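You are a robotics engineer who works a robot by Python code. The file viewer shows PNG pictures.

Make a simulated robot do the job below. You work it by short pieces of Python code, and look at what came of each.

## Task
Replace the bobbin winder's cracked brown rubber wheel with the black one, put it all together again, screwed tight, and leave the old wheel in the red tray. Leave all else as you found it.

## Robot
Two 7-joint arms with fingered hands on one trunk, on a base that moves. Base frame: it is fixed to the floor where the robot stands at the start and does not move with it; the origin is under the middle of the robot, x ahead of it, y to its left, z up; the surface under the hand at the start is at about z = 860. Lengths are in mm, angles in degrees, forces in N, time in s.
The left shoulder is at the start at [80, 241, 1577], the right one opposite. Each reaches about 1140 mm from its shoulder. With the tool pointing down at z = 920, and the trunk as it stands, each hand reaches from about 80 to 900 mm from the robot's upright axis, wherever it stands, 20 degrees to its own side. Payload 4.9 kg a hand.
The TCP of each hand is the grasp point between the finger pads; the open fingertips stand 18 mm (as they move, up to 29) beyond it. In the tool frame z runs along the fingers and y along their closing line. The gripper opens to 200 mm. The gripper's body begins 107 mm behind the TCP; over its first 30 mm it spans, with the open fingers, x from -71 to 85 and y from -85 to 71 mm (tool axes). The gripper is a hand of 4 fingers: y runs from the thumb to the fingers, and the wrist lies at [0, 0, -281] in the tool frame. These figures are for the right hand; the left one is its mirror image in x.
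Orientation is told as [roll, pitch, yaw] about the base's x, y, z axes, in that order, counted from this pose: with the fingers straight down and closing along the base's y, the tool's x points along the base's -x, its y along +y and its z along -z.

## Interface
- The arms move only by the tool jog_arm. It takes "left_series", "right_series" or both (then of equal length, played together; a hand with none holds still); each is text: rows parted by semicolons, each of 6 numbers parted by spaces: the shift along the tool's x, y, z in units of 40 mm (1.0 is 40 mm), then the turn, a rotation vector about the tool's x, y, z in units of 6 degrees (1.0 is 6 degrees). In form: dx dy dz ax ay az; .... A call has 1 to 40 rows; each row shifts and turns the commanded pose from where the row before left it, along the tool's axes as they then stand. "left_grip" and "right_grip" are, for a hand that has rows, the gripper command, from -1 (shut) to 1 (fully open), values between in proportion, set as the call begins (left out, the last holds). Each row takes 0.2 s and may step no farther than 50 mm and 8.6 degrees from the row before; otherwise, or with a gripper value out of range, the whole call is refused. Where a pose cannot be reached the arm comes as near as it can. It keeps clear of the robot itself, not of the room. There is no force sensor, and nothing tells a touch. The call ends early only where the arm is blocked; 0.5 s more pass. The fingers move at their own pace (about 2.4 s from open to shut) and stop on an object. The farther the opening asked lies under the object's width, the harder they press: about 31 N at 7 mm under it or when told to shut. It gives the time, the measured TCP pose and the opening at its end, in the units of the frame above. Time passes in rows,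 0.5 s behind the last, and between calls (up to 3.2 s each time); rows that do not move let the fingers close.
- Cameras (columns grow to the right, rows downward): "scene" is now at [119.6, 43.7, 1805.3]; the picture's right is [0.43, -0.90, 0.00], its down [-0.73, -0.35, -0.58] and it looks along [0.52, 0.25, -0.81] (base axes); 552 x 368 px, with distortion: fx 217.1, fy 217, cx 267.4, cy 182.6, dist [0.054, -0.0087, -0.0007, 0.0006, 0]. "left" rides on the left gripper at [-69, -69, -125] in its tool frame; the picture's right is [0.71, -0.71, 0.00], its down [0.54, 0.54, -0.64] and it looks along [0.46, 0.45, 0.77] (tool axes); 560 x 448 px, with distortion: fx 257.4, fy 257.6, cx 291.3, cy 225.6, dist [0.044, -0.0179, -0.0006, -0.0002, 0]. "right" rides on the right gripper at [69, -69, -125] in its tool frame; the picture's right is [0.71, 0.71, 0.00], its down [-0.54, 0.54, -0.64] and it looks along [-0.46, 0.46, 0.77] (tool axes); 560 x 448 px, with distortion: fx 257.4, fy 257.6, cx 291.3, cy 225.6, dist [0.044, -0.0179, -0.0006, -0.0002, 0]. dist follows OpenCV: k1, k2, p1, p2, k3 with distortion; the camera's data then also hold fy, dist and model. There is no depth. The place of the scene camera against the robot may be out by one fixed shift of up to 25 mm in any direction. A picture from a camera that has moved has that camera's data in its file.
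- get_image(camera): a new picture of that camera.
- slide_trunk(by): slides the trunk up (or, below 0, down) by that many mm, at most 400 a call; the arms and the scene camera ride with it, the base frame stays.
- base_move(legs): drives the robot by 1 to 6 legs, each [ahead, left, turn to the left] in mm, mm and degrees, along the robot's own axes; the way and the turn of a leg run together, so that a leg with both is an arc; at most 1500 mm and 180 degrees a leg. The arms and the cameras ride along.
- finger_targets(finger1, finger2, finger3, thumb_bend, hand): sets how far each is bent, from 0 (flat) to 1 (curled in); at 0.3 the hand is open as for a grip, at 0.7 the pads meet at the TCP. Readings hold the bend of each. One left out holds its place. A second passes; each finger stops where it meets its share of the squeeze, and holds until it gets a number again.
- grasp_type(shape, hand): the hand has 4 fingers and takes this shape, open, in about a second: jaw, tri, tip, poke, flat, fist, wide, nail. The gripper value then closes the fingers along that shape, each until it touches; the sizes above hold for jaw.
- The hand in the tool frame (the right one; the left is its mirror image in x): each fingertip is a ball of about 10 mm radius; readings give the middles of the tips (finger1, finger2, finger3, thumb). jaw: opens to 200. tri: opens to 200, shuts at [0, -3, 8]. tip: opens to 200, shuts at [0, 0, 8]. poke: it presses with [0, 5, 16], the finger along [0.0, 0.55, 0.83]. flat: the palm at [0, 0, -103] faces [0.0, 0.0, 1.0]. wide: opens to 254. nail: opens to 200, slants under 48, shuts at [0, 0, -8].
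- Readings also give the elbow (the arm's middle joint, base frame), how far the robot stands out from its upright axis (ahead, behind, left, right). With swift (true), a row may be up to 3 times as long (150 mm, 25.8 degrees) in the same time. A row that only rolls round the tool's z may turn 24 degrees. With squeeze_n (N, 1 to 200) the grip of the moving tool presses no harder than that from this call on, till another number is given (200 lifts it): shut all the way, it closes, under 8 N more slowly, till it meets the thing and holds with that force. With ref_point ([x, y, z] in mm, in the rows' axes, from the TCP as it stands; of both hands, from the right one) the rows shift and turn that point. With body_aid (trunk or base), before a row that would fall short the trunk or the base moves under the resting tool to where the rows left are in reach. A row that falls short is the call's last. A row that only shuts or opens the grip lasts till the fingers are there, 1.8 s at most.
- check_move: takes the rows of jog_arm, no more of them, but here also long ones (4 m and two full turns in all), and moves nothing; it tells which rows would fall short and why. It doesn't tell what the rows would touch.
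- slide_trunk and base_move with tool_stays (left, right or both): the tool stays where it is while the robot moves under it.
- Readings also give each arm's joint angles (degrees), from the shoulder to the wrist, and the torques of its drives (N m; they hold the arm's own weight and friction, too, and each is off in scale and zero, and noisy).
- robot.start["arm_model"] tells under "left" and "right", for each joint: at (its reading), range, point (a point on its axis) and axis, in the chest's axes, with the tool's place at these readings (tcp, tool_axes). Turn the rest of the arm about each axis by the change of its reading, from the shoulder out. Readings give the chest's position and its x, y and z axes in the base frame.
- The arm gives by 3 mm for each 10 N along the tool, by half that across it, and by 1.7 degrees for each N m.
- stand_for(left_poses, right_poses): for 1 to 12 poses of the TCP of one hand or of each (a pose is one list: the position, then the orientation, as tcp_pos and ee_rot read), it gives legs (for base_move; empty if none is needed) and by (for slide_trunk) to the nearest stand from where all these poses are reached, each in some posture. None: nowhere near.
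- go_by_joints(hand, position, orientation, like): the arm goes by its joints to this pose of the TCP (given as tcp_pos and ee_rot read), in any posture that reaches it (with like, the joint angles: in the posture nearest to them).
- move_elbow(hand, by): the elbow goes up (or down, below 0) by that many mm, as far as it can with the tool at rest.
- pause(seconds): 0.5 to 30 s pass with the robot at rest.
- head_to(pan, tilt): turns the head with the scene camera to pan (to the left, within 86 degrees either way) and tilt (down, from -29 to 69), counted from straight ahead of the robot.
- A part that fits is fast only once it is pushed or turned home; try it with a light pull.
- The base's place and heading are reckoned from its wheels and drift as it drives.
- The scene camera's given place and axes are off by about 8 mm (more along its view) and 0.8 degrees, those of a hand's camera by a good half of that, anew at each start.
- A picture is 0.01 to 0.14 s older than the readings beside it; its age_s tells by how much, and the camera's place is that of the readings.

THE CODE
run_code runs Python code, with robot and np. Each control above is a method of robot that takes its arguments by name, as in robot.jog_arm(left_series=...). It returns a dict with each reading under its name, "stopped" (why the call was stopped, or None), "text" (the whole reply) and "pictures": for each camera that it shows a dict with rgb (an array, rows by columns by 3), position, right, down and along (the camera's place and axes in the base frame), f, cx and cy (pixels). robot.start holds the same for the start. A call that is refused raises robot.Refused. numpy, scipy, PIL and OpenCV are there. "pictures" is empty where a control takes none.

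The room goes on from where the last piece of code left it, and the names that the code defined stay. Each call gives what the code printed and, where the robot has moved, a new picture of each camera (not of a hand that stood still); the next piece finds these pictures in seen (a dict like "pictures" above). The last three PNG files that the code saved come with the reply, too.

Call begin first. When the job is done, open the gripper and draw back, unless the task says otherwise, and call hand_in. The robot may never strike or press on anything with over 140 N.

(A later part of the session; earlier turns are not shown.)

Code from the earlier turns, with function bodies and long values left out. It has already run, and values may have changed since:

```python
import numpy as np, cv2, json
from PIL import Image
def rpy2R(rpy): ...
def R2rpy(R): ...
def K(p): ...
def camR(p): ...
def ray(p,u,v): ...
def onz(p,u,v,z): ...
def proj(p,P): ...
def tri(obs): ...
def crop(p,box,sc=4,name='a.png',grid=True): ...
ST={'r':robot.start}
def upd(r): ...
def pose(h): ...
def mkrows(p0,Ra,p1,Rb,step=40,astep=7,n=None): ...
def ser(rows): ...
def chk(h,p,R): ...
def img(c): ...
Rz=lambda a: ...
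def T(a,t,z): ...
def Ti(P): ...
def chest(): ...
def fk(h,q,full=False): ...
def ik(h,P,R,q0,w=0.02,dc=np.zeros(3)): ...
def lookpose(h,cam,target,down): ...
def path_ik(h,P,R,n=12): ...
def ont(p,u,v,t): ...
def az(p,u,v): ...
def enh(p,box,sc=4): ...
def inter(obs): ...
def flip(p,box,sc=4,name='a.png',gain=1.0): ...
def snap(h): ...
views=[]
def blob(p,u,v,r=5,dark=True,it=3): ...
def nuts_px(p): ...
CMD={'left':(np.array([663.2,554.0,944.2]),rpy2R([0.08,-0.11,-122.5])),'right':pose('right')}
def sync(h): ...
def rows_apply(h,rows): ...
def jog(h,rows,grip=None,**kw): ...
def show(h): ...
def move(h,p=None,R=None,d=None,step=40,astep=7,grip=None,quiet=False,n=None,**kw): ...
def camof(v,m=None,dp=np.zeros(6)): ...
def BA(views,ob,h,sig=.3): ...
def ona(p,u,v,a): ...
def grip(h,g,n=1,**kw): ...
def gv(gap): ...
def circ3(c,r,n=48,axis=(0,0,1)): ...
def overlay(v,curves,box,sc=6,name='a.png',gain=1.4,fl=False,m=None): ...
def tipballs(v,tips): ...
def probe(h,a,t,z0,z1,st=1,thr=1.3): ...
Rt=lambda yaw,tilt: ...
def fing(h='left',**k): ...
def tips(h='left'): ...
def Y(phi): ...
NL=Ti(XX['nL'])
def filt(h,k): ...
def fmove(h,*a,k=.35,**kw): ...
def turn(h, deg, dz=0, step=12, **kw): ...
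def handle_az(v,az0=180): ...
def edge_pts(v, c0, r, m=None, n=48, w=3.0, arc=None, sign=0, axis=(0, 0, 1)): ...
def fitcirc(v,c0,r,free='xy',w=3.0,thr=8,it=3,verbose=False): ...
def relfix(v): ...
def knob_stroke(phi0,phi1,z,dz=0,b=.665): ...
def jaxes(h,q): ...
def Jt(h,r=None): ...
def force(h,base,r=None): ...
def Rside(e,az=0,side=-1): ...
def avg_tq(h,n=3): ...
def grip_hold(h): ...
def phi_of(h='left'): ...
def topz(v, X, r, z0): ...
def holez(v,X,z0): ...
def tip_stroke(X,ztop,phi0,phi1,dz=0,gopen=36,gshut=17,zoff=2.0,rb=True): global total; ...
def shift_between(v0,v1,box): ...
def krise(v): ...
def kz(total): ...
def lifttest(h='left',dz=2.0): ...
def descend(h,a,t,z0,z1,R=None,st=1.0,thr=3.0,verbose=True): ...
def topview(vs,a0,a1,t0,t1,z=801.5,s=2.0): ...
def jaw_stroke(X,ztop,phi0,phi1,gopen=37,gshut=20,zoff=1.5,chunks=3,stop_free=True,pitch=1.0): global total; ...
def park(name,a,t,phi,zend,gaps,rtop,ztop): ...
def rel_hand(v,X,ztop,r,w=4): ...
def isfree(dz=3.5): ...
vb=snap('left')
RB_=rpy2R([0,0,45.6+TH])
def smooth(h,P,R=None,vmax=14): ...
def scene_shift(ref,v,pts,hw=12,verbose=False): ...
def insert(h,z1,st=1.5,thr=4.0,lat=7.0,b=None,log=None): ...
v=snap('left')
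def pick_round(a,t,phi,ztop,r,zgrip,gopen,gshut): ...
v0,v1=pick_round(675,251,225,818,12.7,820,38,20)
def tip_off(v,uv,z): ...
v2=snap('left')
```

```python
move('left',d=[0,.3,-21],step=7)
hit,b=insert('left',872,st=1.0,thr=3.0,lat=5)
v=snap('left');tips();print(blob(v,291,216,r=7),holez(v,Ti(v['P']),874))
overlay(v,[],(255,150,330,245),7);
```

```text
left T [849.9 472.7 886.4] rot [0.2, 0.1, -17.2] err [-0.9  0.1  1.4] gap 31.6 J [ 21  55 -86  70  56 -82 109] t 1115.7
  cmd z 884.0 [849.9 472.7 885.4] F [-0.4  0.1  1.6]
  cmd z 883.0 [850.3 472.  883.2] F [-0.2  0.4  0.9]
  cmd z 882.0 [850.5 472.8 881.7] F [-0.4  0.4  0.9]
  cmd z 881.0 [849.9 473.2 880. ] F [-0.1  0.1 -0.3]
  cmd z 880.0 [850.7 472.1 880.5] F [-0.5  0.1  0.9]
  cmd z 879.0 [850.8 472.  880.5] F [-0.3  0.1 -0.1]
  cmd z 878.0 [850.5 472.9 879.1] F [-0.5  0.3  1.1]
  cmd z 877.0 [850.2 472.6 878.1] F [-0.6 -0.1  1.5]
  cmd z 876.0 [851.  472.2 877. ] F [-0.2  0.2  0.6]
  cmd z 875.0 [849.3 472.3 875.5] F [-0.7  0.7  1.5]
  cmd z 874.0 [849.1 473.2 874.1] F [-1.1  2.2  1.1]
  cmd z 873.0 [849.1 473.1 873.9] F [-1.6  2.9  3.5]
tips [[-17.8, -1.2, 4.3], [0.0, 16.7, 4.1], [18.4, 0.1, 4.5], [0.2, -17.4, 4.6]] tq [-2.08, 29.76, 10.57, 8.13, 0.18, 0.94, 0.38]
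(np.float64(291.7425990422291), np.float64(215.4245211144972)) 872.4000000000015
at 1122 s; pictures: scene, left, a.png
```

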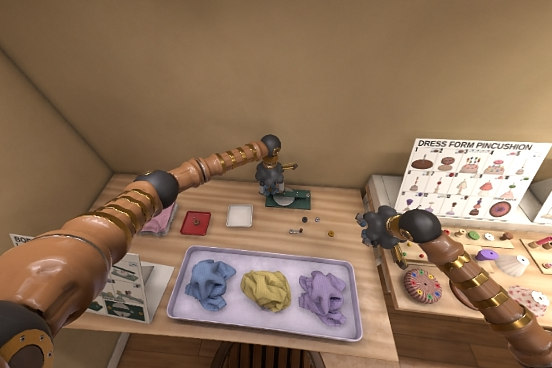

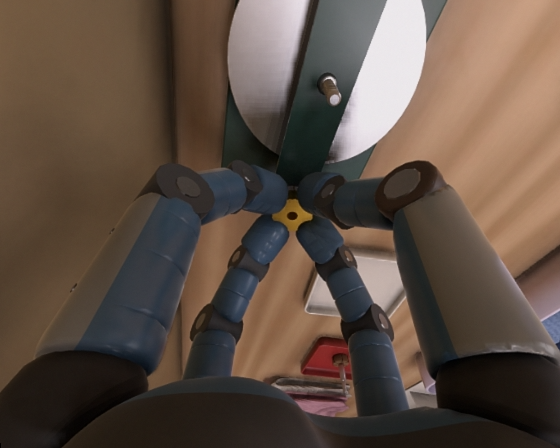

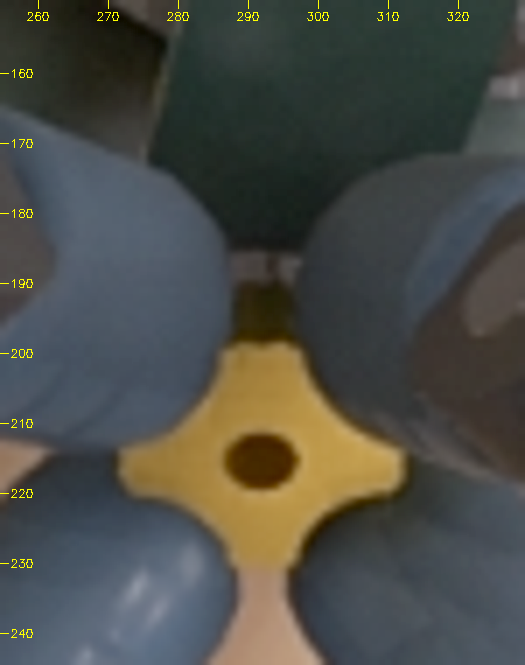

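```python
def defl(r=None,h='left'):
    t=np.array((r or ST['r'])[h+'_fingertips'])
    # tangential lag of each tip (about the tool z), positive when a clockwise turn is resisted
    return np.round([ -(x[0]*0+ (0)) for x in t][:0]+[t[0][1]*(1 if h=='left' else -1),t[1][0],-t[2][1]*(1 if h=='left' else -1),-t[3][0]],1)
NLX=np.array([850.1,472.5])
move('left',T(NLX[0],NLX[1],873.0),quiet=True)
total=0
for i in range(5):
    r=turn('left',-43,dz=-43/360,step=11);total+=43;print(total,np.round(Ti(r['left_tcp_pos']),1),force('left',b),defl())
F,v0,v1=lifttest(dz=4.5);move('left',d=[0,0,-4.5],quiet=True)
```

```text
43 [849.5 472.9 873.8] (array([1.5, 3.2, 1.3]), np.float64(0.02)) [ 0.1  0.6  1.3 -0.2]
86 [850.3 473.3 873.5] (array([1.9, 1.3, 2.2]), np.float64(0.03)) [0.1 0.6 1.3 0.1]
129 [850.1 472.9 873.5] (array([ 2.4, -0.5, -0.4]), np.float64(0.01)) [-0.9 -0.5 -0.7  0.1]
172 [851.2 471.4 873.6] (array([-0.8,  0.1, -0.5]), np.float64(-0.04)) [-0.9 -0.5 -1.   0.1]
215 [850.7 471.4 873.4] (array([-1.8, -0.4, -1.3]), np.float64(-0.11)) [ 1.1 -0.5 -1.   0.1]
lift: dz 0.5 F [ 0.5 -0.4 -9. ] part shift [ 0.12 -0.49] tips [[-0.5, 16.8, 4.5], [-0.1, -19.1, 4.6]]
at 1130 s; pictures: scene, left
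```

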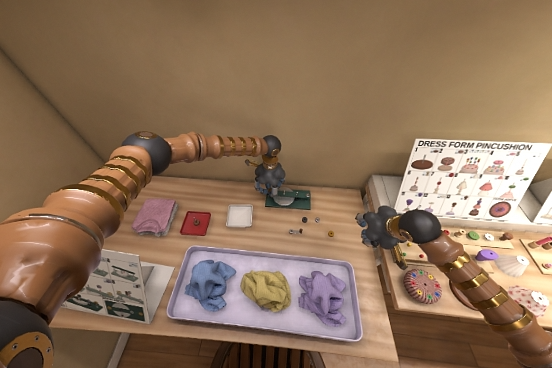

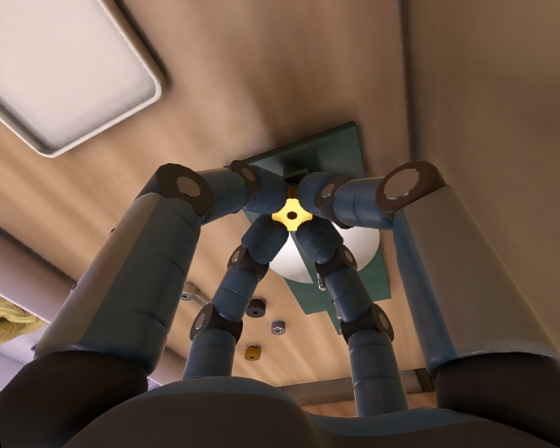

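```python
def cw_stroke(X,ztop,phi0=335,phi1=115,fine=False,gshut=19,lim=2.2,zoff=1.0,regrip=True):
    global total
    if regrip:
        grip('left',gv(37))
        turn('left',phi0-phi_of(),step=22);filt('left',.3)
        fmove('left',T(X[0],X[1],ztop+zoff),Y(phi0),quiet=True)
        ST['base']=avg_tq('left',2);v=snap('left');z=holez(v,X,ztop)
        grip('left',gv(gshut));grip('left',gv(gshut),1)
        print('top %.1f (exp %.1f)'%(z,ztop),'F0',force('left',ST['base'])[0],defl())
    st=11 if fine else 44
    while phi_of()>phi1+.5:
        d=min(st,phi_of()-phi1);r=turn('left',-d,dz=-d/360,step=11);total+=d;df=defl();F,tq=force('left',ST['base'])
        print('  %d'%total,df,'%.1f'%df[:3].mean(),'tq',tq,F,end='\n' if fine else ' |')
        if df[:3].mean()>lim: print('TIGHT');return True
    print();return False
for i in range(4):
    if cw_stroke(NLX,873.3-total/360): break
```

```text
top 874.1 (exp 872.7) F0 [ 0.6 -1.5  0.8] [ 0.2  0.8  1.1 -0.1]
  259 [ 0.2  0.8  1.1 -0.1] 0.7 tq -0.01 [ 3.3 -0.7 -0.6] |  303 [-0.8  0.8  1.1 -0.1] 0.4 tq -0.01 [ 2.7 -2.5 -3. ] |  347 [-0.8  0.8  1.1 -0.1] 0.4 tq -0.14 [ 0.9 -2.9 -9.1] |  391 [-0.8  0.   1.1 -0.1] 0.1 tq -0.12 [ -1.1  -4.3 -11.5] |  435 [-0.8  0.2  1.1 -0.1] 0.2 tq -0.11 [ -2.   -3.9 -10.9] |
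top 876.0 (exp 872.1) F0 [-0.4  0.   0.1] [-1.   0.6  0.9 -1.3]
  479 [-0.7  0.7  0.9 -1.3] 0.3 tq 0.01 [-0.5  2.2 -0.5] |  523 [-1.6 -0.6  0.9 -1.3] -0.4 tq 0.06 [2.5 2.7 2.3] |  567 [-1.6 -0.6  1.1 -1.3] -0.4 tq 0.04 [-0.3 -0.3  1.7] |  611 [-2.9 -0.3  0.9 -0.8] -0.8 tq -0.13 [-3.  -2.4  7.8] |  654 [-2.7 -0.2  0.9 -0.8] -0.7 tq -0.06 [-4.7 -1.4  8.2] |
top 873.0 (exp 871.5) F0 [ 1.2  1.6 -3.7] [-0.1  0.5 -0.2  0.9]
  698 [-0.1 -0.3  0.2  0.4] -0.1 tq -0.09 [-0.6  0.3 -4.3] |  742 [-0.1 -0.3  0.2 -0.2] -0.1 tq -0.01 [ 1.3 -0.5 -8. ] |  786 [-0.1 -0.8  0.4 -0.1] -0.2 tq -0.05 [ -0.5  -0.7 -10.5] |  830 [-0.1 -0.1 -0.2 -0.1] -0.1 tq 0.01 [ -0.1  -0.2 -10.3] |  874 [ 0.  -0.1 -0.2  0.5] -0.1 tq -0.14 [  1.4  -0.2 -10.4] |
top 871.2 (exp 870.9) F0 [ 0.1  0.2 -4.9] [0.3 0.5 0.1 0.6]
  918 [0.4 0.5 0.1 0.6] 0.3 tq 0.03 [-0.7  1.7 -6.2] |  962 [ 0.9 -0.4  0.1  0.7] 0.2 tq -0.06 [-0.5  0.8 -8.4] |  1006 [ 0.  -0.4  0.4  0.3] 0.0 tq 0.02 [-0.8 -0.4 -9.4] |  1050 [ 0.  -0.4  0.4  0.3] 0.0 tq 0.07 [-1.4 -1.1 -9.5] |  1094 [ 0.  -1.1  0.4  0.3] -0.2 tq -0.06 [ -2.3  -0.1 -11. ] |
at 1184 s; pictures: scene, left
```

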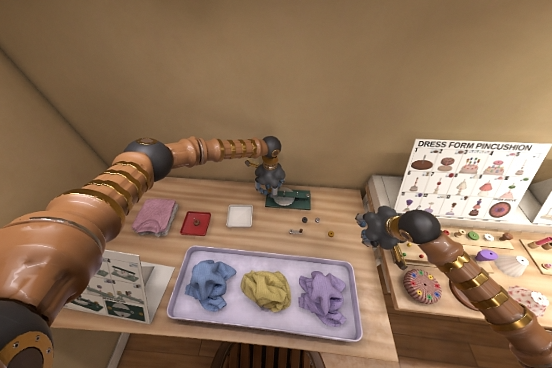

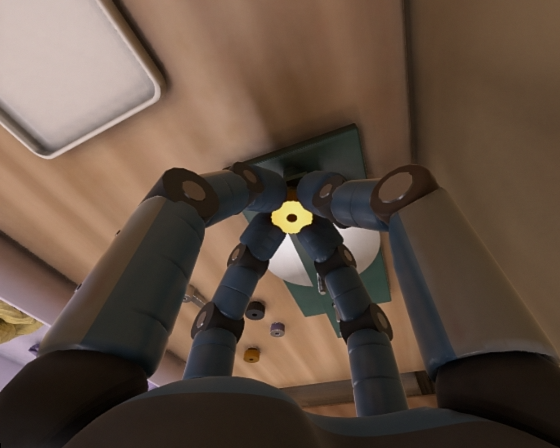

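```python
for i in range(3):
    if cw_stroke(NLX,max(870.3,873.8-total/360),fine=True,zoff=1.3): break
tips()
```

```text
top 872.0 (exp 870.8) F0 [ 0.6  2.  -4.4] [-1.  -0.2 -0.3 -0.5]
  1105 [-1.  -0.2  0.2 -0.5] -0.3 tq 0.0 [ 2.7  1.  -4. ]
  1116 [-1.  -0.2 -0.  -0.5] -0.4 tq -0.06 [-0.3  0.2 -9.1]
  1127 [-1.   0.2 -0.  -0.5] -0.3 tq -0.05 [  0.   -0.2 -10.8]
  1138 [-1.   0.2 -0.  -0.5] -0.3 tq -0.1 [-0.5  0.1 -9.6]
  1149 [-1.   0.1 -0.  -0.5] -0.3 tq 0.05 [-2.8  0.2 -8.1]
  1160 [-1.   0.1 -0.  -0.5] -0.3 tq -0.07 [-2.3  0.4 -8.5]
  1171 [-1.   0.1 -0.  -0.5] -0.3 tq -0.12 [-2.7 -0.3 -9.6]
  1182 [-1.   0.1 -0.  -0.5] -0.3 tq -0.03 [ -1.4  -0.2 -10.1]
  1193 [-1.   0.1 -0.  -0.5] -0.3 tq -0.05 [ -1.7  -0.2 -11.2]
  1204 [-1.   0.1 -0.  -0.5] -0.3 tq -0.01 [-0.8 -0.1 -9.9]
  1215 [-1.   0.1 -0.  -0.5] -0.3 tq -0.09 [ -1.    0.5 -11.3]
  1226 [-1.   0.1 -0.  -0.5] -0.3 tq 0.02 [ -0.2   0.4 -10.9]
  1237 [-1.   0.1 -0.  -0.5] -0.3 tq -0.13 [ -2.    1.5 -11.4]
  1248 [-1.   0.1 -0.2 -0.5] -0.4 tq 0.01 [ -1.6   2.1 -11.9]
  1259 [-1.   0.1 -0.2 -0.5] -0.4 tq -0.14 [ -2.3   2.6 -10.6]
  1270 [-1.   0.1 -0.2 -0.5] -0.4 tq -0.15 [ -2.3   2.5 -10.3]
  1281 [-1.   0.1 -0.2 -0.5] -0.4 tq -0.14 [ -1.5   2.3 -10.9]
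  1292 [-1.   0.1 -0.2 -0.5] -0.4 tq -0.11 [ -2.3   2.1 -10.9]
  1303 [-1.   0.1 -0.2 -0.5] -0.4 tq -0.12 [ -2.5   2.4 -10.8]
  1314 [-1.   0.1 -0.2 -0.5] -0.4 tq -0.19 [ -2.3   2.5 -11.9]

top 870.3 (exp 870.3) F0 [-0.  -0.2 -9.8] [-1.3 -0.1  0.4 -0.4]
  1325 [-0.1 -0.1 -0.5 -0.4] -0.2 tq -0.01 [-3.8  0.  -8.8]
  1336 [-0.4 -0.1 -0.7 -0.4] -0.4 tq -0.01 [-0.4  0.1 -9.8]
  1347 [-0.4 -0.1 -0.7 -0.4] -0.4 tq -0.11 [-2.7  0.4 -7. ]
  1358 [-0.3 -0.1 -0.2 -0.4] -0.2 tq 0.03 [-3.1  0.5 -9.4]
  1369 [-0.8 -0.1  0.4  0.1] -0.2 tq 0.05 [ -2.8  -0.  -11. ]
  1380 [-0.8 -0.1  0.4 -0.3] -0.2 tq -0.06 [ -2.6  -0.4 -10.1]
  1391 [-0.8 -0.1  0.4 -0.3] -0.2 tq 0.04 [ -1.3   0.  -12.1]
  1402 [-0.8 -0.1  0.4 -0.3] -0.2 tq 0.01 [ -0.8  -0.  -10.1]
  1413 [-0.8 -0.1  0.4 -0.3] -0.2 tq -0.18 [ -0.7  -0.8 -11.7]
  1424 [-0.8 -0.1  0.4  0.1] -0.2 tq -0.1 [ -0.8  -0.7 -12.1]
  1435 [-0.8 -0.1  0.4  0.1] -0.2 tq -0.19 [ -2.9  -1.  -10.8]
  1446 [-0.8 -0.1  0.4  0.1] -0.2 tq 0.02 [-0.9 -0.6 -9.3]
  1457 [-0.8 -0.1  0.4  0.1] -0.2 tq -0.13 [ -1.7  -0.6 -12. ]
  1468 [-0.8 -0.1  0.4  0.1] -0.2 tq -0.15 [ -1.1  -0.3 -11.1]
  1479 [-0.8 -0.1  0.4  0.1] -0.2 tq -0.22 [ -1.5   0.1 -12.4]
  1490 [-0.8 -0.1  0.4  0.1] -0.2 tq -0.15 [ -1.7  -0.2 -11.3]
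  1501 [-0.8 -0.1  0.4  0.1] -0.2 tq -0.15 [ -1.7  -0.4 -14.2]
  1512 [-0.8 -0.1  0.4  0.1] -0.2 tq -0.11 [ -1.6  -0.1 -12.1]
  1523 [-0.8 -0.1  0.4 -0.2] -0.2 tq -0.14 [ -2.7  -0.7 -12.1]
  1534 [-0.8 -0.1  0.4 -0.2] -0.2 tq -0.21 [ -1.1  -0.5 -11.7]

top 872.5 (exp 870.3) F0 [ 0.3  0.3 -6.1] [ 0.   0.4 -0.8 -0.4]
  1545 [ 0.  -0.1 -0.6 -0.4] -0.2 tq 0.09 [ 0.7  0.6 -6.8]
  1556 [ 0.  -0.1 -0.6 -0.6] -0.2 tq 0.08 [ 1.1 -0.1 -6.6]
  1567 [ 0.  -0.1  0.7  0.3] 0.2 tq -0.02 [-0.2 -0.  -6.7]
  1578 [ 0.  -0.1  1.1  0.3] 0.3 tq 0.11 [-0.1  0.7 -5.9]
  1589 [ 0.  -0.9  0.3  0.3] -0.2 tq -0.06 [-1.   0.6 -7. ]
  1600 [ 0.  -0.9  0.5  0.3] -0.1 tq -0.04 [-0.2 -0.2 -6.8]
  1611 [0.  0.9 0.9 0.3] 0.6 tq -0.04 [-1.1 -2.1 -6.7]
  1622 [0.  0.9 0.9 0.3] 0.6 tq 0.01 [-1.  -1.  -6.2]
  1633 [-1.4 -1.   1.2  0.3] -0.4 tq -0.08 [-1.4 -0.6 -6.9]
  1644 [-0.9 -1.3  0.9  0.3] -0.4 tq -0.02 [-2.7 -0.1 -6.9]
  1655 [-0.3 -1.3  0.9  0.3] -0.2 tq 0.0 [-4.1 -0.9 -9.3]
  1666 [-0.3 -1.3  0.9  0.3] -0.2 tq -0.02 [-4.6 -0.2 -9.6]
  1677 [0.3 0.3 0.9 0.3] 0.5 tq 0.08 [-5.  -0.7 -8.6]
  1688 [0.3 0.3 0.9 0.3] 0.5 tq 0.04 [-3.6  0.6 -9. ]
  1699 [ 0.3 -1.8  0.9  0.3] -0.2 tq -0.06 [ -4.6   0.9 -10. ]
  1710 [ 0.3 -1.8  0.9  0.3] -0.2 tq 0.02 [ -4.9   1.5 -10.3]
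  1721 [ 0.3 -1.8  0.9  0.3] -0.2 tq 0.04 [-2.1  2.2 -9.7]
  1732 [ 0.3 -1.8  0.9  0.3] -0.2 tq -0.17 [ -4.8   2.4 -10. ]
  1743 [ 0.3 -0.1  0.9  0.3] 0.4 tq 0.0 [ -2.7   1.3 -10.3]
  1754 [ 0.3 -0.1  0.9  0.3] 0.4 tq -0.17 [ -1.7   1.9 -11.9]

tips [[-18.6, 0.3, 6.7], [-0.1, 17.6, 6.4], [19.0, -0.9, 6.0], [-0.3, -18.5, 6.9]] tq [-1.91, 39.09, 15.69, 5.17, 0.19, 0.79, 0.53]
at 1244 s; pictures: scene
```

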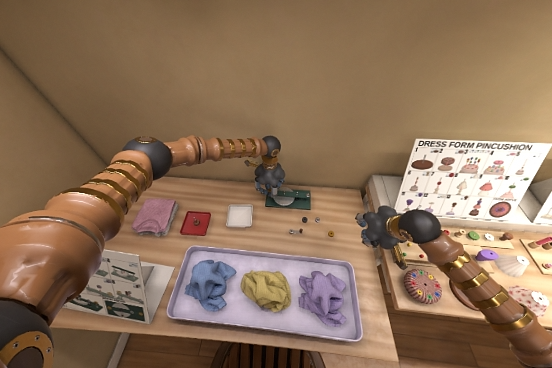

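```python
grip('left',gv(37));vtop=snap('left')
move('left',T(NLX[0],NLX[1],910),step=12)
fmove('left',T(760,400,940),Y(225),grip=1.0)
Pv,Rv=lookpose('left',T(600,375,960),T(862,375,840),[0,0,1])
r=chk('left',views[5]['P'],views[5]['R'])
```

```text
left T [850.5 471.9 911.7] rot [-0.1, -0.1, 127.9] err [ 0.4 -0.6  1.7] gap 36.7 J [  21   70 -105   73   74  -70  -98] t 1247.7
left T [759.5 398.  941.1] rot [-0.1, 0.3, -122.2] err [-0.5 -2.   1.1] gap 200.2 J [ 22  62 -96  88  61 -84  24] t 1251.3
every row is in reach
left fingertips at the last pose, as now bent (base frame): [[591.0, 442.0, 848.0], [728.0, 474.0, 915.0], [693.0, 625.0, 914.0], [556.0, 593.0, 847.0]]
at 1251 s; pictures: scene, left
```

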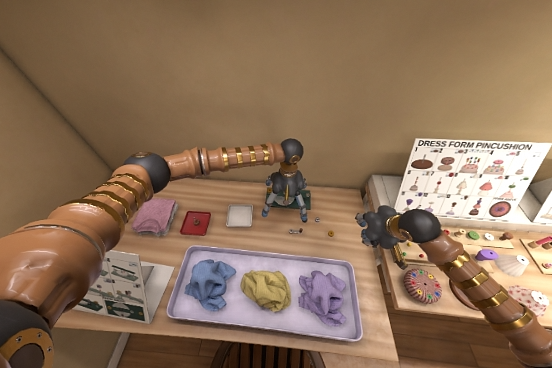

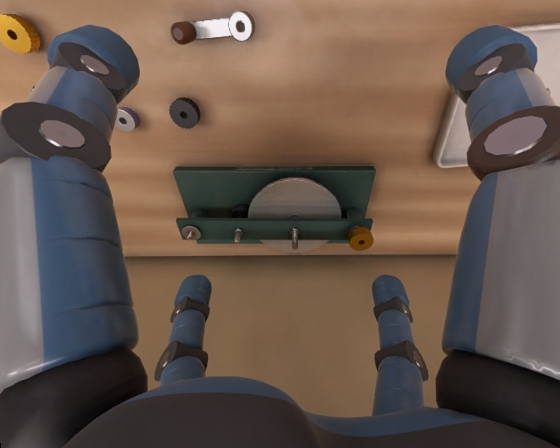

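```python
fmove('left',views[5]['P']+[0,0,40],views[5]['R'])
fmove('left',views[5]['P']+[0,0,6],views[5]['R'],step=12);vs=snap('left')
cur=[circ3(T(NL[0],NL[1],z),r) for z,r in ((870.1,12.7),(852,10))]
Image.fromarray(np.hstack([overlay(x,cur,(360,205,415,262),14,None,fl=True) for x in (views[5],vs)])).save('a.png')
```

```text
left T [740.7 374.4 929.3] rot [18.5, 17.8, -119.2] err [0.1 0.3 0.9] gap 200.2 J [  24   59 -108  104   30  -82   45] t 1252.6
left T [742.  374.7 895.6] rot [18.3, 17.8, -119.1] err [1.4 0.6 1.2] gap 200.2 J [  23   57 -109  100   28  -79   45] t 1253.6
at 1254 s; pictures: scene, left, a.png
```

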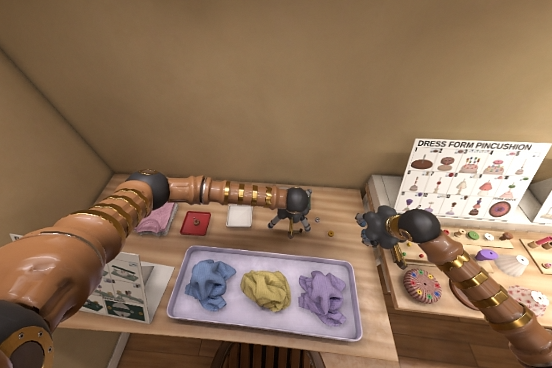

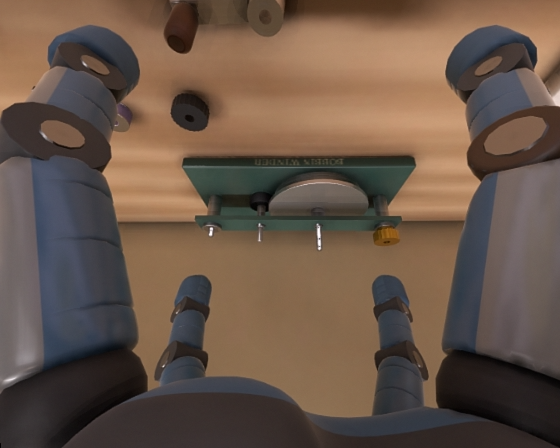

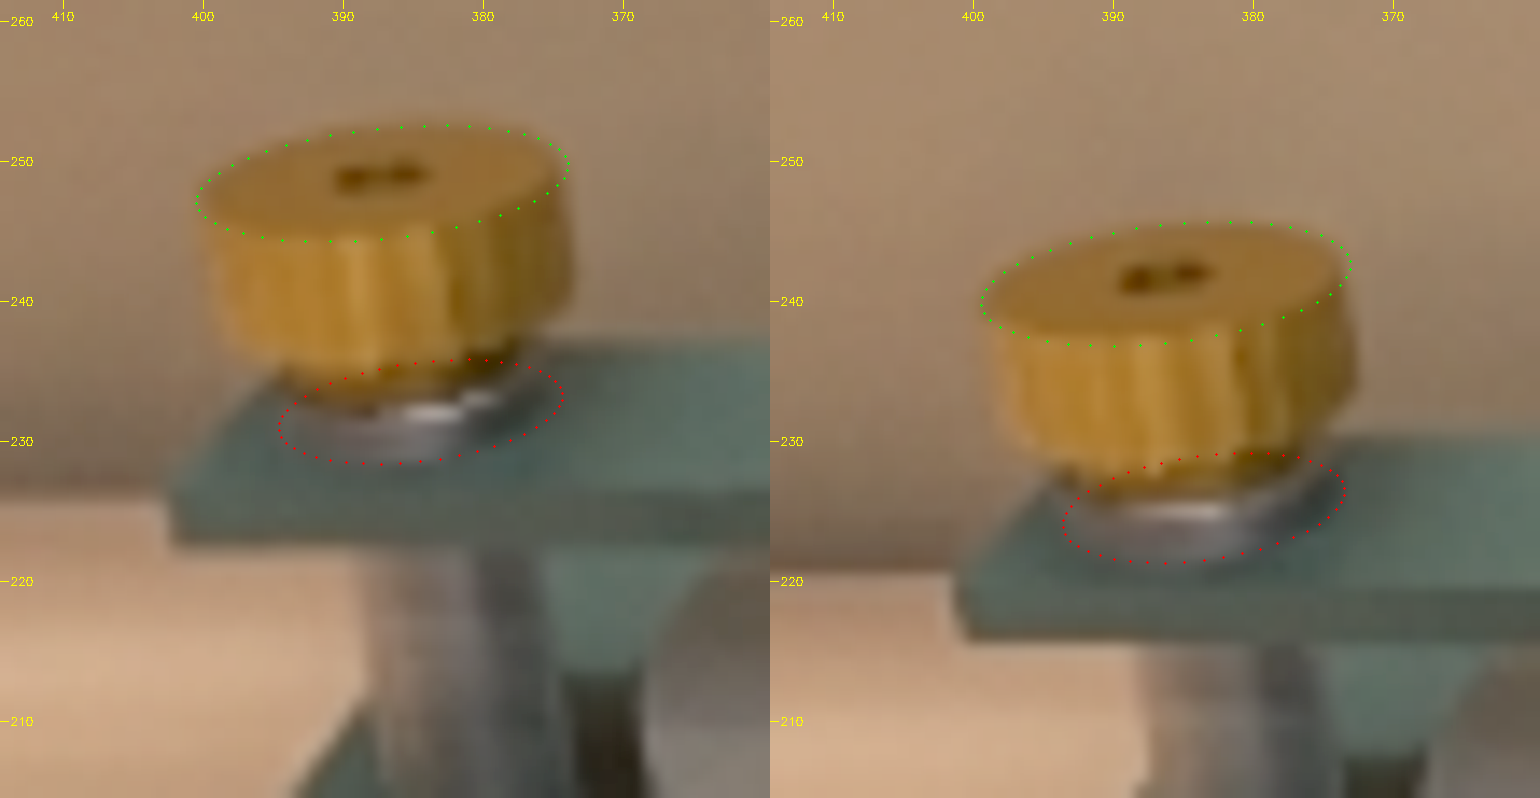

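```python
fmove('left',T(760,400,940),Y(225),grip=gv(37));grip('left',gv(37))
fmove('left',T(NLX[0],NLX[1],905),Y(300))
fmove('left',T(NLX[0],NLX[1],871.5),Y(300),step=10);fmove('left',T(NLX[0],NLX[1],871.5),Y(300))
base=avg_tq('left',3);grip('left',gv(19));grip('left',gv(19));tips();pp=[snap('left')];print(defl())
for i in range(17):
    r=turn('left',-10,step=10);total+=10;df=defl();pp.append(snap('left'));print(total,df,'%.1f'%df[:3].mean(),r['left_joint torques'][6],force('left',base)[0])
    if df[:3].mean()>2.2: break
tl=[overlay(x,[],(266,186,316,236),5,None,gain=1.2) for x in pp]
while len(tl)%6: tl.append(np.zeros_like(tl[0]))
Image.fromarray(np.vstack([np.hstack(tl[i:i+6]) for i in range(0,len(tl),6)])).save('a.png')
```

```text
left T [759.8 400.7 940.5] rot [0.1, 0.0, -122.0] err [-0.2  0.7  0.5] gap 138.8 J [ 22  62 -96  88  62 -83  24] t 1254.8
left T [851.  470.9 906.5] rot [-0.1, 0.0, -46.8] err [ 0.9 -1.6  1.5] gap 37.9 J [ 22  55 -84  72  55 -84  80] t 1258.1
left T [848.9 472.4 871.4] rot [0.0, 0.0, -47.0] err [-1.2 -0.1 -0.1] gap 37.9 J [ 21  53 -84  68  54 -81  78] t 1259.2
left T [850.6 472.9 871.6] rot [0.0, -0.1, -47.0] err [0.5 0.4 0.1] gap 37.9 J [ 21  53 -84  68  54 -81  78] t 1259.7
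tips [[-18.6, 0.1, 5.3], [-0.2, 17.9, 6.4], [18.1, 0.1, 5.9], [-0.4, -18.1, 7.0]] tq [-0.65, 33.95, 10.97, 9.02, -0.09, 0.16, 0.44]
[ 0.1 -0.2 -0.1  0.4]
1764.8251124093854 [ 0.1 -0.2 -0.1  0.4] -0.1 0.48 [ 0.1  0.4 -7.2]
1774.8251124093854 [ 0.1 -0.2 -0.1  0.4] -0.1 0.51 [-1.1  0.1 -6.5]
1784.8251124093854 [ 0.1 -0.2 -0.1  0.4] -0.1 0.35 [-0.5 -0.3 -7. ]
1794.8251124093854 [ 0.1 -0.2 -0.1  0.4] -0.1 0.38 [-0.   0.2 -8.3]
1804.8251124093854 [ 0.1 -0.2 -0.1  0.4] -0.1 0.43 [-0.8  0.  -6.8]
1814.8251124093854 [ 0.1 -0.2  0.1  0.4] 0.0 0.35 [-0.6  0.3 -6.1]
1824.8251124093854 [ 0.1 -0.2 -0.5  0.4] -0.2 0.4 [-0.5 -0.2 -8.1]
1834.8251124093854 [-0.2 -0.2 -0.5  0.4] -0.3 0.4 [ -0.   -0.6 -11.6]
1844.8251124093854 [ 0.  -0.2 -0.5  0.4] -0.2 0.39 [ -0.2  -0.7 -10.5]
1854.8251124093854 [ 0.  -0.2  1.3  0.4] 0.4 0.41 [-1.4 -0.4 -9.4]
1864.8251124093854 [ 0.  -0.2  1.3  0.4] 0.4 0.43 [-1.2 -0.4 -9.6]
1874.8251124093854 [ 0.  -0.2  1.3  0.4] 0.4 0.35 [ -0.9  -0.6 -10.5]
1884.8251124093854 [ 0.  -0.2  1.3  0.4] 0.4 0.35 [-1.5 -0.6 -9.6]
1894.8251124093854 [ 0.  -0.2  1.3  0.4] 0.4 0.18 [ -1.1  -0.3 -11.2]
1904.8251124093854 [0.  0.3 1.3 0.4] 0.5 0.28 [ -1.3  -0.4 -10.3]
1914.8251124093854 [0.  0.9 1.  0.4] 0.6 0.15 [-1.4 -0.2 -9.4]
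1924.8251124093854 [-0.3 -0.2  1.3  0.4] 0.3 0.28 [-1.3 -0.7 -8. ]
at 1273 s; pictures: scene, left, a.png
```

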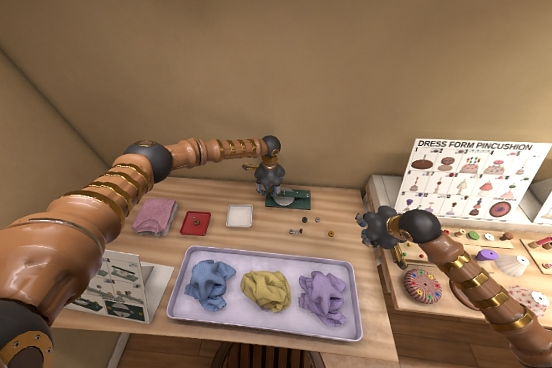

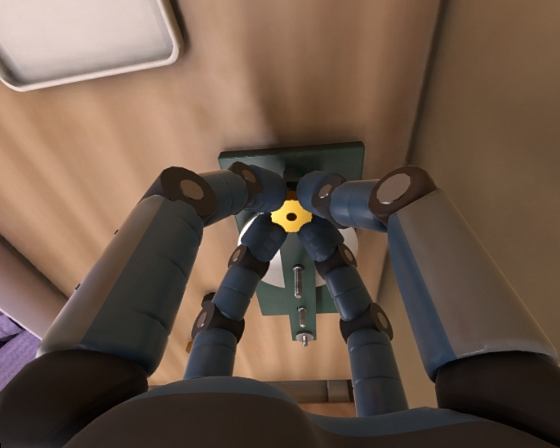

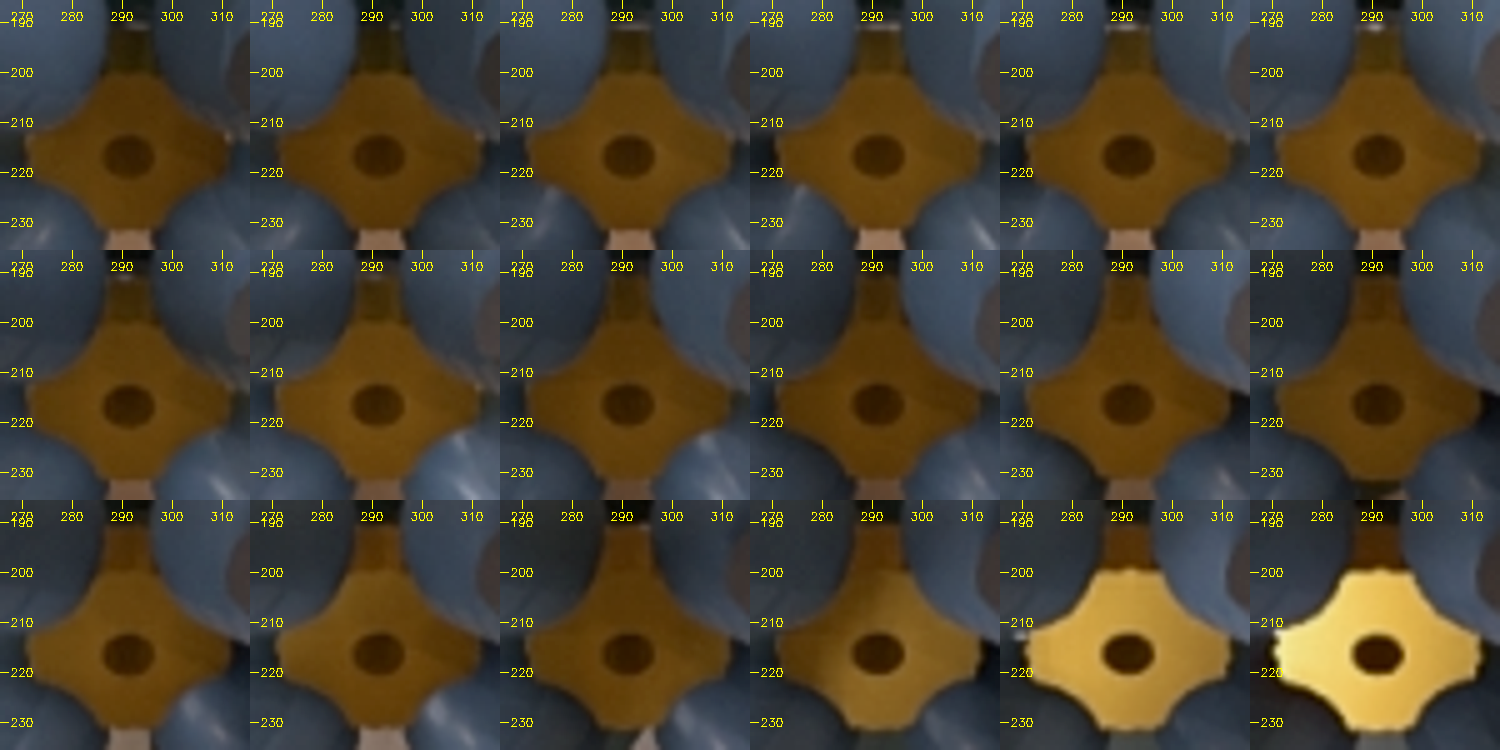

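```python
import inspect
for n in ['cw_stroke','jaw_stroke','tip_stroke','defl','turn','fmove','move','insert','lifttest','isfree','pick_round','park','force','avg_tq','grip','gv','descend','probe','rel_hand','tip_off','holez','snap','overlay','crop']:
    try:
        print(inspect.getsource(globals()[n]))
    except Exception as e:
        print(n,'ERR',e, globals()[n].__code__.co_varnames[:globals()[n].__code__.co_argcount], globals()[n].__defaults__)
print(total)
show()
```

```text
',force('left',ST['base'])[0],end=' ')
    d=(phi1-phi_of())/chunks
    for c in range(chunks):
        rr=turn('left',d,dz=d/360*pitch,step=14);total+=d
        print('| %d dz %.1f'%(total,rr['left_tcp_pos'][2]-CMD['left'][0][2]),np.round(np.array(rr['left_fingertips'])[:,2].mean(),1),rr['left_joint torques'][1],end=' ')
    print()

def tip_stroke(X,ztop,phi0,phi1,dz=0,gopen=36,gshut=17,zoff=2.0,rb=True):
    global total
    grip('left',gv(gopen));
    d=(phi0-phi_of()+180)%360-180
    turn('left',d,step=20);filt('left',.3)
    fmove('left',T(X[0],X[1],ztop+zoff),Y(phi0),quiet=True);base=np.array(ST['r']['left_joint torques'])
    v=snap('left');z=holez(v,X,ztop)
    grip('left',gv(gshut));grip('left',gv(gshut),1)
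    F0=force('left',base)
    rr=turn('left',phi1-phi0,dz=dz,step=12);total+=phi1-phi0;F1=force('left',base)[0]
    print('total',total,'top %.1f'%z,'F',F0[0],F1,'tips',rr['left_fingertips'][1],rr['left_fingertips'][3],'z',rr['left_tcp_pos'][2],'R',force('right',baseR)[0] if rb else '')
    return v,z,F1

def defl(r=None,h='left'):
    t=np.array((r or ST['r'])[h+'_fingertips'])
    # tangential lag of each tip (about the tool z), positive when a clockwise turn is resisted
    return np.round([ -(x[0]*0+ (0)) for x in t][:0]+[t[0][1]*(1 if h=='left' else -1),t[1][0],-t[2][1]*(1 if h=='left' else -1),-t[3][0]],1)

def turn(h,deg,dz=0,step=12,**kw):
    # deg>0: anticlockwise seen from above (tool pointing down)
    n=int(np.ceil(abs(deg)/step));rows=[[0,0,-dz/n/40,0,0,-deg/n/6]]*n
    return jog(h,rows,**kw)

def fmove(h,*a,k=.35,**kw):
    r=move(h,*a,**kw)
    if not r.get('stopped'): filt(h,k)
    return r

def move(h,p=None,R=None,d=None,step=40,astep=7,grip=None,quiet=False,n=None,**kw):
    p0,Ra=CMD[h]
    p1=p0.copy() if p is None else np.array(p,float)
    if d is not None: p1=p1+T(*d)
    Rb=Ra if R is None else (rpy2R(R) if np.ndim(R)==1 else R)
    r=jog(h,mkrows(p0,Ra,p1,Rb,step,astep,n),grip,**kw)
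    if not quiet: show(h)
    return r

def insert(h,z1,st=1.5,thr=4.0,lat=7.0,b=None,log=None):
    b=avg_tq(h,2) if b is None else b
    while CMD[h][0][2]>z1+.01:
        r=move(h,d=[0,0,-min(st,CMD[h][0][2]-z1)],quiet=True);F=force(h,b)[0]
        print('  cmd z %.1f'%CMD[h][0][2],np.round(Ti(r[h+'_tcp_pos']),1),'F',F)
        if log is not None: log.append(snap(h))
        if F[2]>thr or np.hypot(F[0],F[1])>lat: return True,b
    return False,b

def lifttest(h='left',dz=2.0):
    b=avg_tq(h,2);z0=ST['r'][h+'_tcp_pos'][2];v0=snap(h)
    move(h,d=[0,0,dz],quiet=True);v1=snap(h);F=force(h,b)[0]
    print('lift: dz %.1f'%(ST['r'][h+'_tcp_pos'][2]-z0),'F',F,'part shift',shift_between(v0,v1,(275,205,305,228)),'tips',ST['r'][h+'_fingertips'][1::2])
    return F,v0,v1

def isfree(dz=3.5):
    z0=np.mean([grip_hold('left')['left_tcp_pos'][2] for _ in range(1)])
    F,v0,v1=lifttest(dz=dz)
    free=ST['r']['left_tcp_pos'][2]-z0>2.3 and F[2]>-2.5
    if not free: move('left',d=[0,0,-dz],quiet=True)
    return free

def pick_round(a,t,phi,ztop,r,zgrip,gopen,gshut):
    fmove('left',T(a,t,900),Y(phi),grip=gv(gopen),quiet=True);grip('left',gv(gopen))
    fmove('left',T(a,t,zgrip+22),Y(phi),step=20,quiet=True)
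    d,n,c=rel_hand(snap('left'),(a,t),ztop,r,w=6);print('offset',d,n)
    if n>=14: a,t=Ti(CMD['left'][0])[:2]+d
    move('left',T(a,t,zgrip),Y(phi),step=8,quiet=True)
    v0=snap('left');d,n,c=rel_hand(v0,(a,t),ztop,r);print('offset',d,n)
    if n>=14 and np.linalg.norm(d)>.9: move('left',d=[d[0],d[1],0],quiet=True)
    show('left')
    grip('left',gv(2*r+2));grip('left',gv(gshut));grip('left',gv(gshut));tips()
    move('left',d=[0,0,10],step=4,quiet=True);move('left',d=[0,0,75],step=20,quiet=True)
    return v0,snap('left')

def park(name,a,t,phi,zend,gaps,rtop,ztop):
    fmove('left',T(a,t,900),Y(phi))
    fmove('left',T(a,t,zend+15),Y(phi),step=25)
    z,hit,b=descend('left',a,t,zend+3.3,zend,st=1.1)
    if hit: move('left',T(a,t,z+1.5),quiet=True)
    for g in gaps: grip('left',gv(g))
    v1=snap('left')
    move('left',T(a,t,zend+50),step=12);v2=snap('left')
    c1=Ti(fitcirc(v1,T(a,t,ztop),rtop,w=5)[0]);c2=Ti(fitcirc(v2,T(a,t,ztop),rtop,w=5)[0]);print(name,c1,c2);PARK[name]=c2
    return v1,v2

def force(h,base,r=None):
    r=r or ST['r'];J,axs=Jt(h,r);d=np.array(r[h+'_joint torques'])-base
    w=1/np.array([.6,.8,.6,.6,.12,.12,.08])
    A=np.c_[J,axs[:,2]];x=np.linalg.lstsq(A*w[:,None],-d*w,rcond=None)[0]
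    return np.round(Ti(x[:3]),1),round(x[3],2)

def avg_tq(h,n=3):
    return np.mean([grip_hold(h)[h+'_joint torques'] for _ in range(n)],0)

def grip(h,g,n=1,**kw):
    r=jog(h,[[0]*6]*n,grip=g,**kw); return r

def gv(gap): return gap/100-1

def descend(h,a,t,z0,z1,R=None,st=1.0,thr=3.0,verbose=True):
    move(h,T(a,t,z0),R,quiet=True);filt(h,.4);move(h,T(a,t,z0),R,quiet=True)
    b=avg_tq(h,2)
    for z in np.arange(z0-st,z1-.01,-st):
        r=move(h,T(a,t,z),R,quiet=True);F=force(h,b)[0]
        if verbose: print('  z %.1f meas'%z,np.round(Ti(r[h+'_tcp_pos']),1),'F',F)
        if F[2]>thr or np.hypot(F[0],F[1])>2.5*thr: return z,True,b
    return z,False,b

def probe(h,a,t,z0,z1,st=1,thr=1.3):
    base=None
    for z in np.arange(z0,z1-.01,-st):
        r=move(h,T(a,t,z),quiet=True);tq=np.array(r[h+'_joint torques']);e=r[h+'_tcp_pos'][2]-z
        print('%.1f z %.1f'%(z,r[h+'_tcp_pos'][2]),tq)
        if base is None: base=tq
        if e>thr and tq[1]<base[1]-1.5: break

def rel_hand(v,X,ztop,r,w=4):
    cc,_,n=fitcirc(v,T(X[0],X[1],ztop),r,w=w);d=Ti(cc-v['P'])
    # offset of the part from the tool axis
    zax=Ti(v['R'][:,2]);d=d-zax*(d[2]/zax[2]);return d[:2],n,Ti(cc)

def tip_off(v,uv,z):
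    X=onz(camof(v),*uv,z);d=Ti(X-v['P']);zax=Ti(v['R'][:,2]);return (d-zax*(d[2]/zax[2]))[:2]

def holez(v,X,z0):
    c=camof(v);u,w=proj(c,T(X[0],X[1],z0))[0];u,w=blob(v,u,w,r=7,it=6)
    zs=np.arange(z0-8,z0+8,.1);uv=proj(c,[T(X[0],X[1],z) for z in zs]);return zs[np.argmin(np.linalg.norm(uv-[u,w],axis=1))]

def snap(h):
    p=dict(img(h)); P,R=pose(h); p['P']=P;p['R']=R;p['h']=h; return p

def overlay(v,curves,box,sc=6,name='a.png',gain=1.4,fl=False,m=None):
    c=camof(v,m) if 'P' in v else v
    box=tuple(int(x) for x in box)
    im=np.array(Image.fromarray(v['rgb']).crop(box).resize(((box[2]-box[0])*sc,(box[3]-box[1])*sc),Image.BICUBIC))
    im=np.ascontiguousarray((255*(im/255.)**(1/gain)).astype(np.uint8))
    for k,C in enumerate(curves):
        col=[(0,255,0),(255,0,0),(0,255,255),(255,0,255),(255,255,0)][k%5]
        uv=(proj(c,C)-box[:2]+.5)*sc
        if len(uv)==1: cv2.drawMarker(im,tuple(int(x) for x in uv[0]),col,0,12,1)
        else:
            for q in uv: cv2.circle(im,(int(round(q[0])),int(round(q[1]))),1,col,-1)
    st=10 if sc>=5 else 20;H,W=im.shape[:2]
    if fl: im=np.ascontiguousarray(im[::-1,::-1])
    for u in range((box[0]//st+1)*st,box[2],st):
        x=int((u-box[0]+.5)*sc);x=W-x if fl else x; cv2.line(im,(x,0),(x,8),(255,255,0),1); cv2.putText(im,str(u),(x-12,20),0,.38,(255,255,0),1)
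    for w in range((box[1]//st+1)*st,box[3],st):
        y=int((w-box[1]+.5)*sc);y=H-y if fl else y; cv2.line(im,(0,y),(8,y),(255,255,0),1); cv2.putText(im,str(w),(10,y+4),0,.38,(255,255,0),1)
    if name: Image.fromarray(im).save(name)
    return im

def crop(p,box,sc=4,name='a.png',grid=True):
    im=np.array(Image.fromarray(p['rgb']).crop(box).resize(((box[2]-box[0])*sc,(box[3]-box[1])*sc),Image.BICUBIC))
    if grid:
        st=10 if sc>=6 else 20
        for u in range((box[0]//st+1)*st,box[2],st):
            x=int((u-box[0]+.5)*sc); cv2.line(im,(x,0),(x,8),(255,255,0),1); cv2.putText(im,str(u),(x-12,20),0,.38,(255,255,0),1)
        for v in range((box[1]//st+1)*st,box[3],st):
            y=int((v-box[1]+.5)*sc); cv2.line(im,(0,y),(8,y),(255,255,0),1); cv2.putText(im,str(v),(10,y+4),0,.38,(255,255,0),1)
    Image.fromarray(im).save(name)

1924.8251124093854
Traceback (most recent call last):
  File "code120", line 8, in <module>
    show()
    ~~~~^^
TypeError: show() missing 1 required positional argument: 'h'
at 1273 s; pictures: none, as the robot has not moved
```

```python
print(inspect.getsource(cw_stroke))
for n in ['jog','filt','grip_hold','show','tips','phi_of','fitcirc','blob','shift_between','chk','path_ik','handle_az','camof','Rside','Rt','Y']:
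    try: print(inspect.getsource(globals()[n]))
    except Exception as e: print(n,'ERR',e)
show('left');tips();print(defl(),phi_of(),ST['r']['left_joint torques'])
```

```text
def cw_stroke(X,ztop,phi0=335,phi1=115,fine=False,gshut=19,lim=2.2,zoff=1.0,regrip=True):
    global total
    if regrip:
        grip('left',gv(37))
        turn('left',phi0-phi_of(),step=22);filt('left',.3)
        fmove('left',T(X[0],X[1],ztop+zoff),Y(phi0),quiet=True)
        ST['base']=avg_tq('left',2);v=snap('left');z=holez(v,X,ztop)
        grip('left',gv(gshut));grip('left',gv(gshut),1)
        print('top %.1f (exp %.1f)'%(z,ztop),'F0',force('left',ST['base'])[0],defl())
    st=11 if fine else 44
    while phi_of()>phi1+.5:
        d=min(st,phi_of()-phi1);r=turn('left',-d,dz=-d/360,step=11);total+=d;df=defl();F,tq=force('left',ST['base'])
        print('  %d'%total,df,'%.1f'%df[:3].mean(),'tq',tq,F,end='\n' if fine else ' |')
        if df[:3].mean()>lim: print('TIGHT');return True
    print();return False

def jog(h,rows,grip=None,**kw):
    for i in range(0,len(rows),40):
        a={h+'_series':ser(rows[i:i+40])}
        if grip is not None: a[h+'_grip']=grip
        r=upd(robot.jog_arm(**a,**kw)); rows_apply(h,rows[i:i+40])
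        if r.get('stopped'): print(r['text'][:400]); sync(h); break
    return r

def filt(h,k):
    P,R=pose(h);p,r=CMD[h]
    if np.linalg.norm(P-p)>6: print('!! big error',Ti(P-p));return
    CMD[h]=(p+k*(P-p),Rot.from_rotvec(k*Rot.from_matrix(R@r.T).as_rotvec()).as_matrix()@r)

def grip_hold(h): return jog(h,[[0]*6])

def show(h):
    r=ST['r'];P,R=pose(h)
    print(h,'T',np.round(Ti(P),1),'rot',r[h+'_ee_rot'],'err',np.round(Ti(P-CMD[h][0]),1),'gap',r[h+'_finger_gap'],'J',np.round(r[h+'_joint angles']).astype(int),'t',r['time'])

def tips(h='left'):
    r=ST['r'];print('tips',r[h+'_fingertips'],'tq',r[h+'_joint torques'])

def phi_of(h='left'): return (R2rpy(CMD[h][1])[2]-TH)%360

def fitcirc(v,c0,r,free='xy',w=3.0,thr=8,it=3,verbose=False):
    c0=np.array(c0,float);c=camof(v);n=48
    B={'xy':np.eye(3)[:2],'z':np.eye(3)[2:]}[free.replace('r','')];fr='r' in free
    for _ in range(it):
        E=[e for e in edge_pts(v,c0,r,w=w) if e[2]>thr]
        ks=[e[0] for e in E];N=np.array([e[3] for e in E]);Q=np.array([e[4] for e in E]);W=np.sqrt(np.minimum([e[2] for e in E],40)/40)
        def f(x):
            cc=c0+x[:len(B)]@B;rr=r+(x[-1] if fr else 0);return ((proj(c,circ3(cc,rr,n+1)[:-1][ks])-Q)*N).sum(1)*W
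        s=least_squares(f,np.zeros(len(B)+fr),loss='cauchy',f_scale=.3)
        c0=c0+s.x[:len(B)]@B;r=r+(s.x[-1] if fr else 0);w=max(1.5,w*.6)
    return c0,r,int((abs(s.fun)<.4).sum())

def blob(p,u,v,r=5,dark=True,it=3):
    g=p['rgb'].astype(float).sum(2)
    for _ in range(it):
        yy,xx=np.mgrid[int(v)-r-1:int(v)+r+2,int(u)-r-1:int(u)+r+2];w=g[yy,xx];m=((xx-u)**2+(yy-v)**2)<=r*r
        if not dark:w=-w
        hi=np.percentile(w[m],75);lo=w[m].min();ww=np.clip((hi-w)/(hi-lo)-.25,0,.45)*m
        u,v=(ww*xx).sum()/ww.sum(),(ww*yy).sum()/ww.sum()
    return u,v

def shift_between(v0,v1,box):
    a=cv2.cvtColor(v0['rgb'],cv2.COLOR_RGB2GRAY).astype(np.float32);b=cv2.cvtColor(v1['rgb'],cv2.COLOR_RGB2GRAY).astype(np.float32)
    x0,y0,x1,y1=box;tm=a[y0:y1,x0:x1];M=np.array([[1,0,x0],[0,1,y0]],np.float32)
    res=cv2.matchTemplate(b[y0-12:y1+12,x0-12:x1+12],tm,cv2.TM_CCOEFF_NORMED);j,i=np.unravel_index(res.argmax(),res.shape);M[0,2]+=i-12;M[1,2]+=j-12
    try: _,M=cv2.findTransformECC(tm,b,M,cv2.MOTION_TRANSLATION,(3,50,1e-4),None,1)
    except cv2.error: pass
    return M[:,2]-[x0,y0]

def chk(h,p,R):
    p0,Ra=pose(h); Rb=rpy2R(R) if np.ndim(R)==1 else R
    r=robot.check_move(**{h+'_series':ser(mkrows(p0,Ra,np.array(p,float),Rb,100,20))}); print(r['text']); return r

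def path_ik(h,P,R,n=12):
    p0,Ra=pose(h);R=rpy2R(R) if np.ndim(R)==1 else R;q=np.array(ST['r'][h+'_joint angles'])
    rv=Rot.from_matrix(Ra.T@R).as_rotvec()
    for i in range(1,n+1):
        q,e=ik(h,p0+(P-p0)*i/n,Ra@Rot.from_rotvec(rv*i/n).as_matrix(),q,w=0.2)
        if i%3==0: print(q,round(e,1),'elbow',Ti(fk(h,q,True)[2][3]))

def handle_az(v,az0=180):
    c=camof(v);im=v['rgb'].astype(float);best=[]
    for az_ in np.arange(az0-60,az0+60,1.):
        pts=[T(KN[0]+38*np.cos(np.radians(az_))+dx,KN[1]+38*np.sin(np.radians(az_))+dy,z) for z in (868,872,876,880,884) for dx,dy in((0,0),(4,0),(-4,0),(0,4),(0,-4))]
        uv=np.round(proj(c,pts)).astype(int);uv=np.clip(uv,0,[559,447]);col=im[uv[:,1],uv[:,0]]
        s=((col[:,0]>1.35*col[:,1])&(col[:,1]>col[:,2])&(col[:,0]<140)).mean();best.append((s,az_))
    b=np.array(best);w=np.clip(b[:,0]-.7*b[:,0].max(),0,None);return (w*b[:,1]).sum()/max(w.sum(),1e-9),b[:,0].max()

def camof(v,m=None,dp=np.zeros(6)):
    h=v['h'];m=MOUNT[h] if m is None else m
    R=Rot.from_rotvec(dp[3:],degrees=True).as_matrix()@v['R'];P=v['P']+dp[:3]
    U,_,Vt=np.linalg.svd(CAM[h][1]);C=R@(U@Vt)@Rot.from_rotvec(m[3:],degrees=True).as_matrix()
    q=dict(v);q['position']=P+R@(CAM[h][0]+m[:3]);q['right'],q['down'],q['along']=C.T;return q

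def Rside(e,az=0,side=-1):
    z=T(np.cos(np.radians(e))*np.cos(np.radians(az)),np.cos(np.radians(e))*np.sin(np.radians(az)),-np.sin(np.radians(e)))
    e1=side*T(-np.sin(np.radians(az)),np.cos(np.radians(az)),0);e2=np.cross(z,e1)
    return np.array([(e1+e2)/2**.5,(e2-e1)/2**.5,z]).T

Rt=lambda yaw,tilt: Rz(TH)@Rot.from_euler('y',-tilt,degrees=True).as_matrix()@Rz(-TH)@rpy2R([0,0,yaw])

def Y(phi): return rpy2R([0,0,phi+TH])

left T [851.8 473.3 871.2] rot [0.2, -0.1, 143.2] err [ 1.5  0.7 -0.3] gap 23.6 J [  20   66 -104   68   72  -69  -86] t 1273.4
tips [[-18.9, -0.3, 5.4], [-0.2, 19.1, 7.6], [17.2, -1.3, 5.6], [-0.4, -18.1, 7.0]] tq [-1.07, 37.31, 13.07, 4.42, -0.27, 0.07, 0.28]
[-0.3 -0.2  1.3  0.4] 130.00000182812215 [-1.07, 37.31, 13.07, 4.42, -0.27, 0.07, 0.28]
at 1273 s; pictures: none, as the robot has not moved
```

```python
print(cw_stroke(NLX,870.3,phi0=320,phi1=200,fine=True))
v=snap('left');crop(v,(200,130,390,300),4,'a.png')
```

```text
top 871.2 (exp 870.3) F0 [-0.8  2.2 -1. ] [ 0.1 -0.6 -0.3  0.7]
  1935 [2.  3.6 1.4 0.7] 2.3 tq 0.07 [ 1.6  0.3 -0.4]
TIGHT
True
at 1282 s; pictures: scene, left, a.png
```

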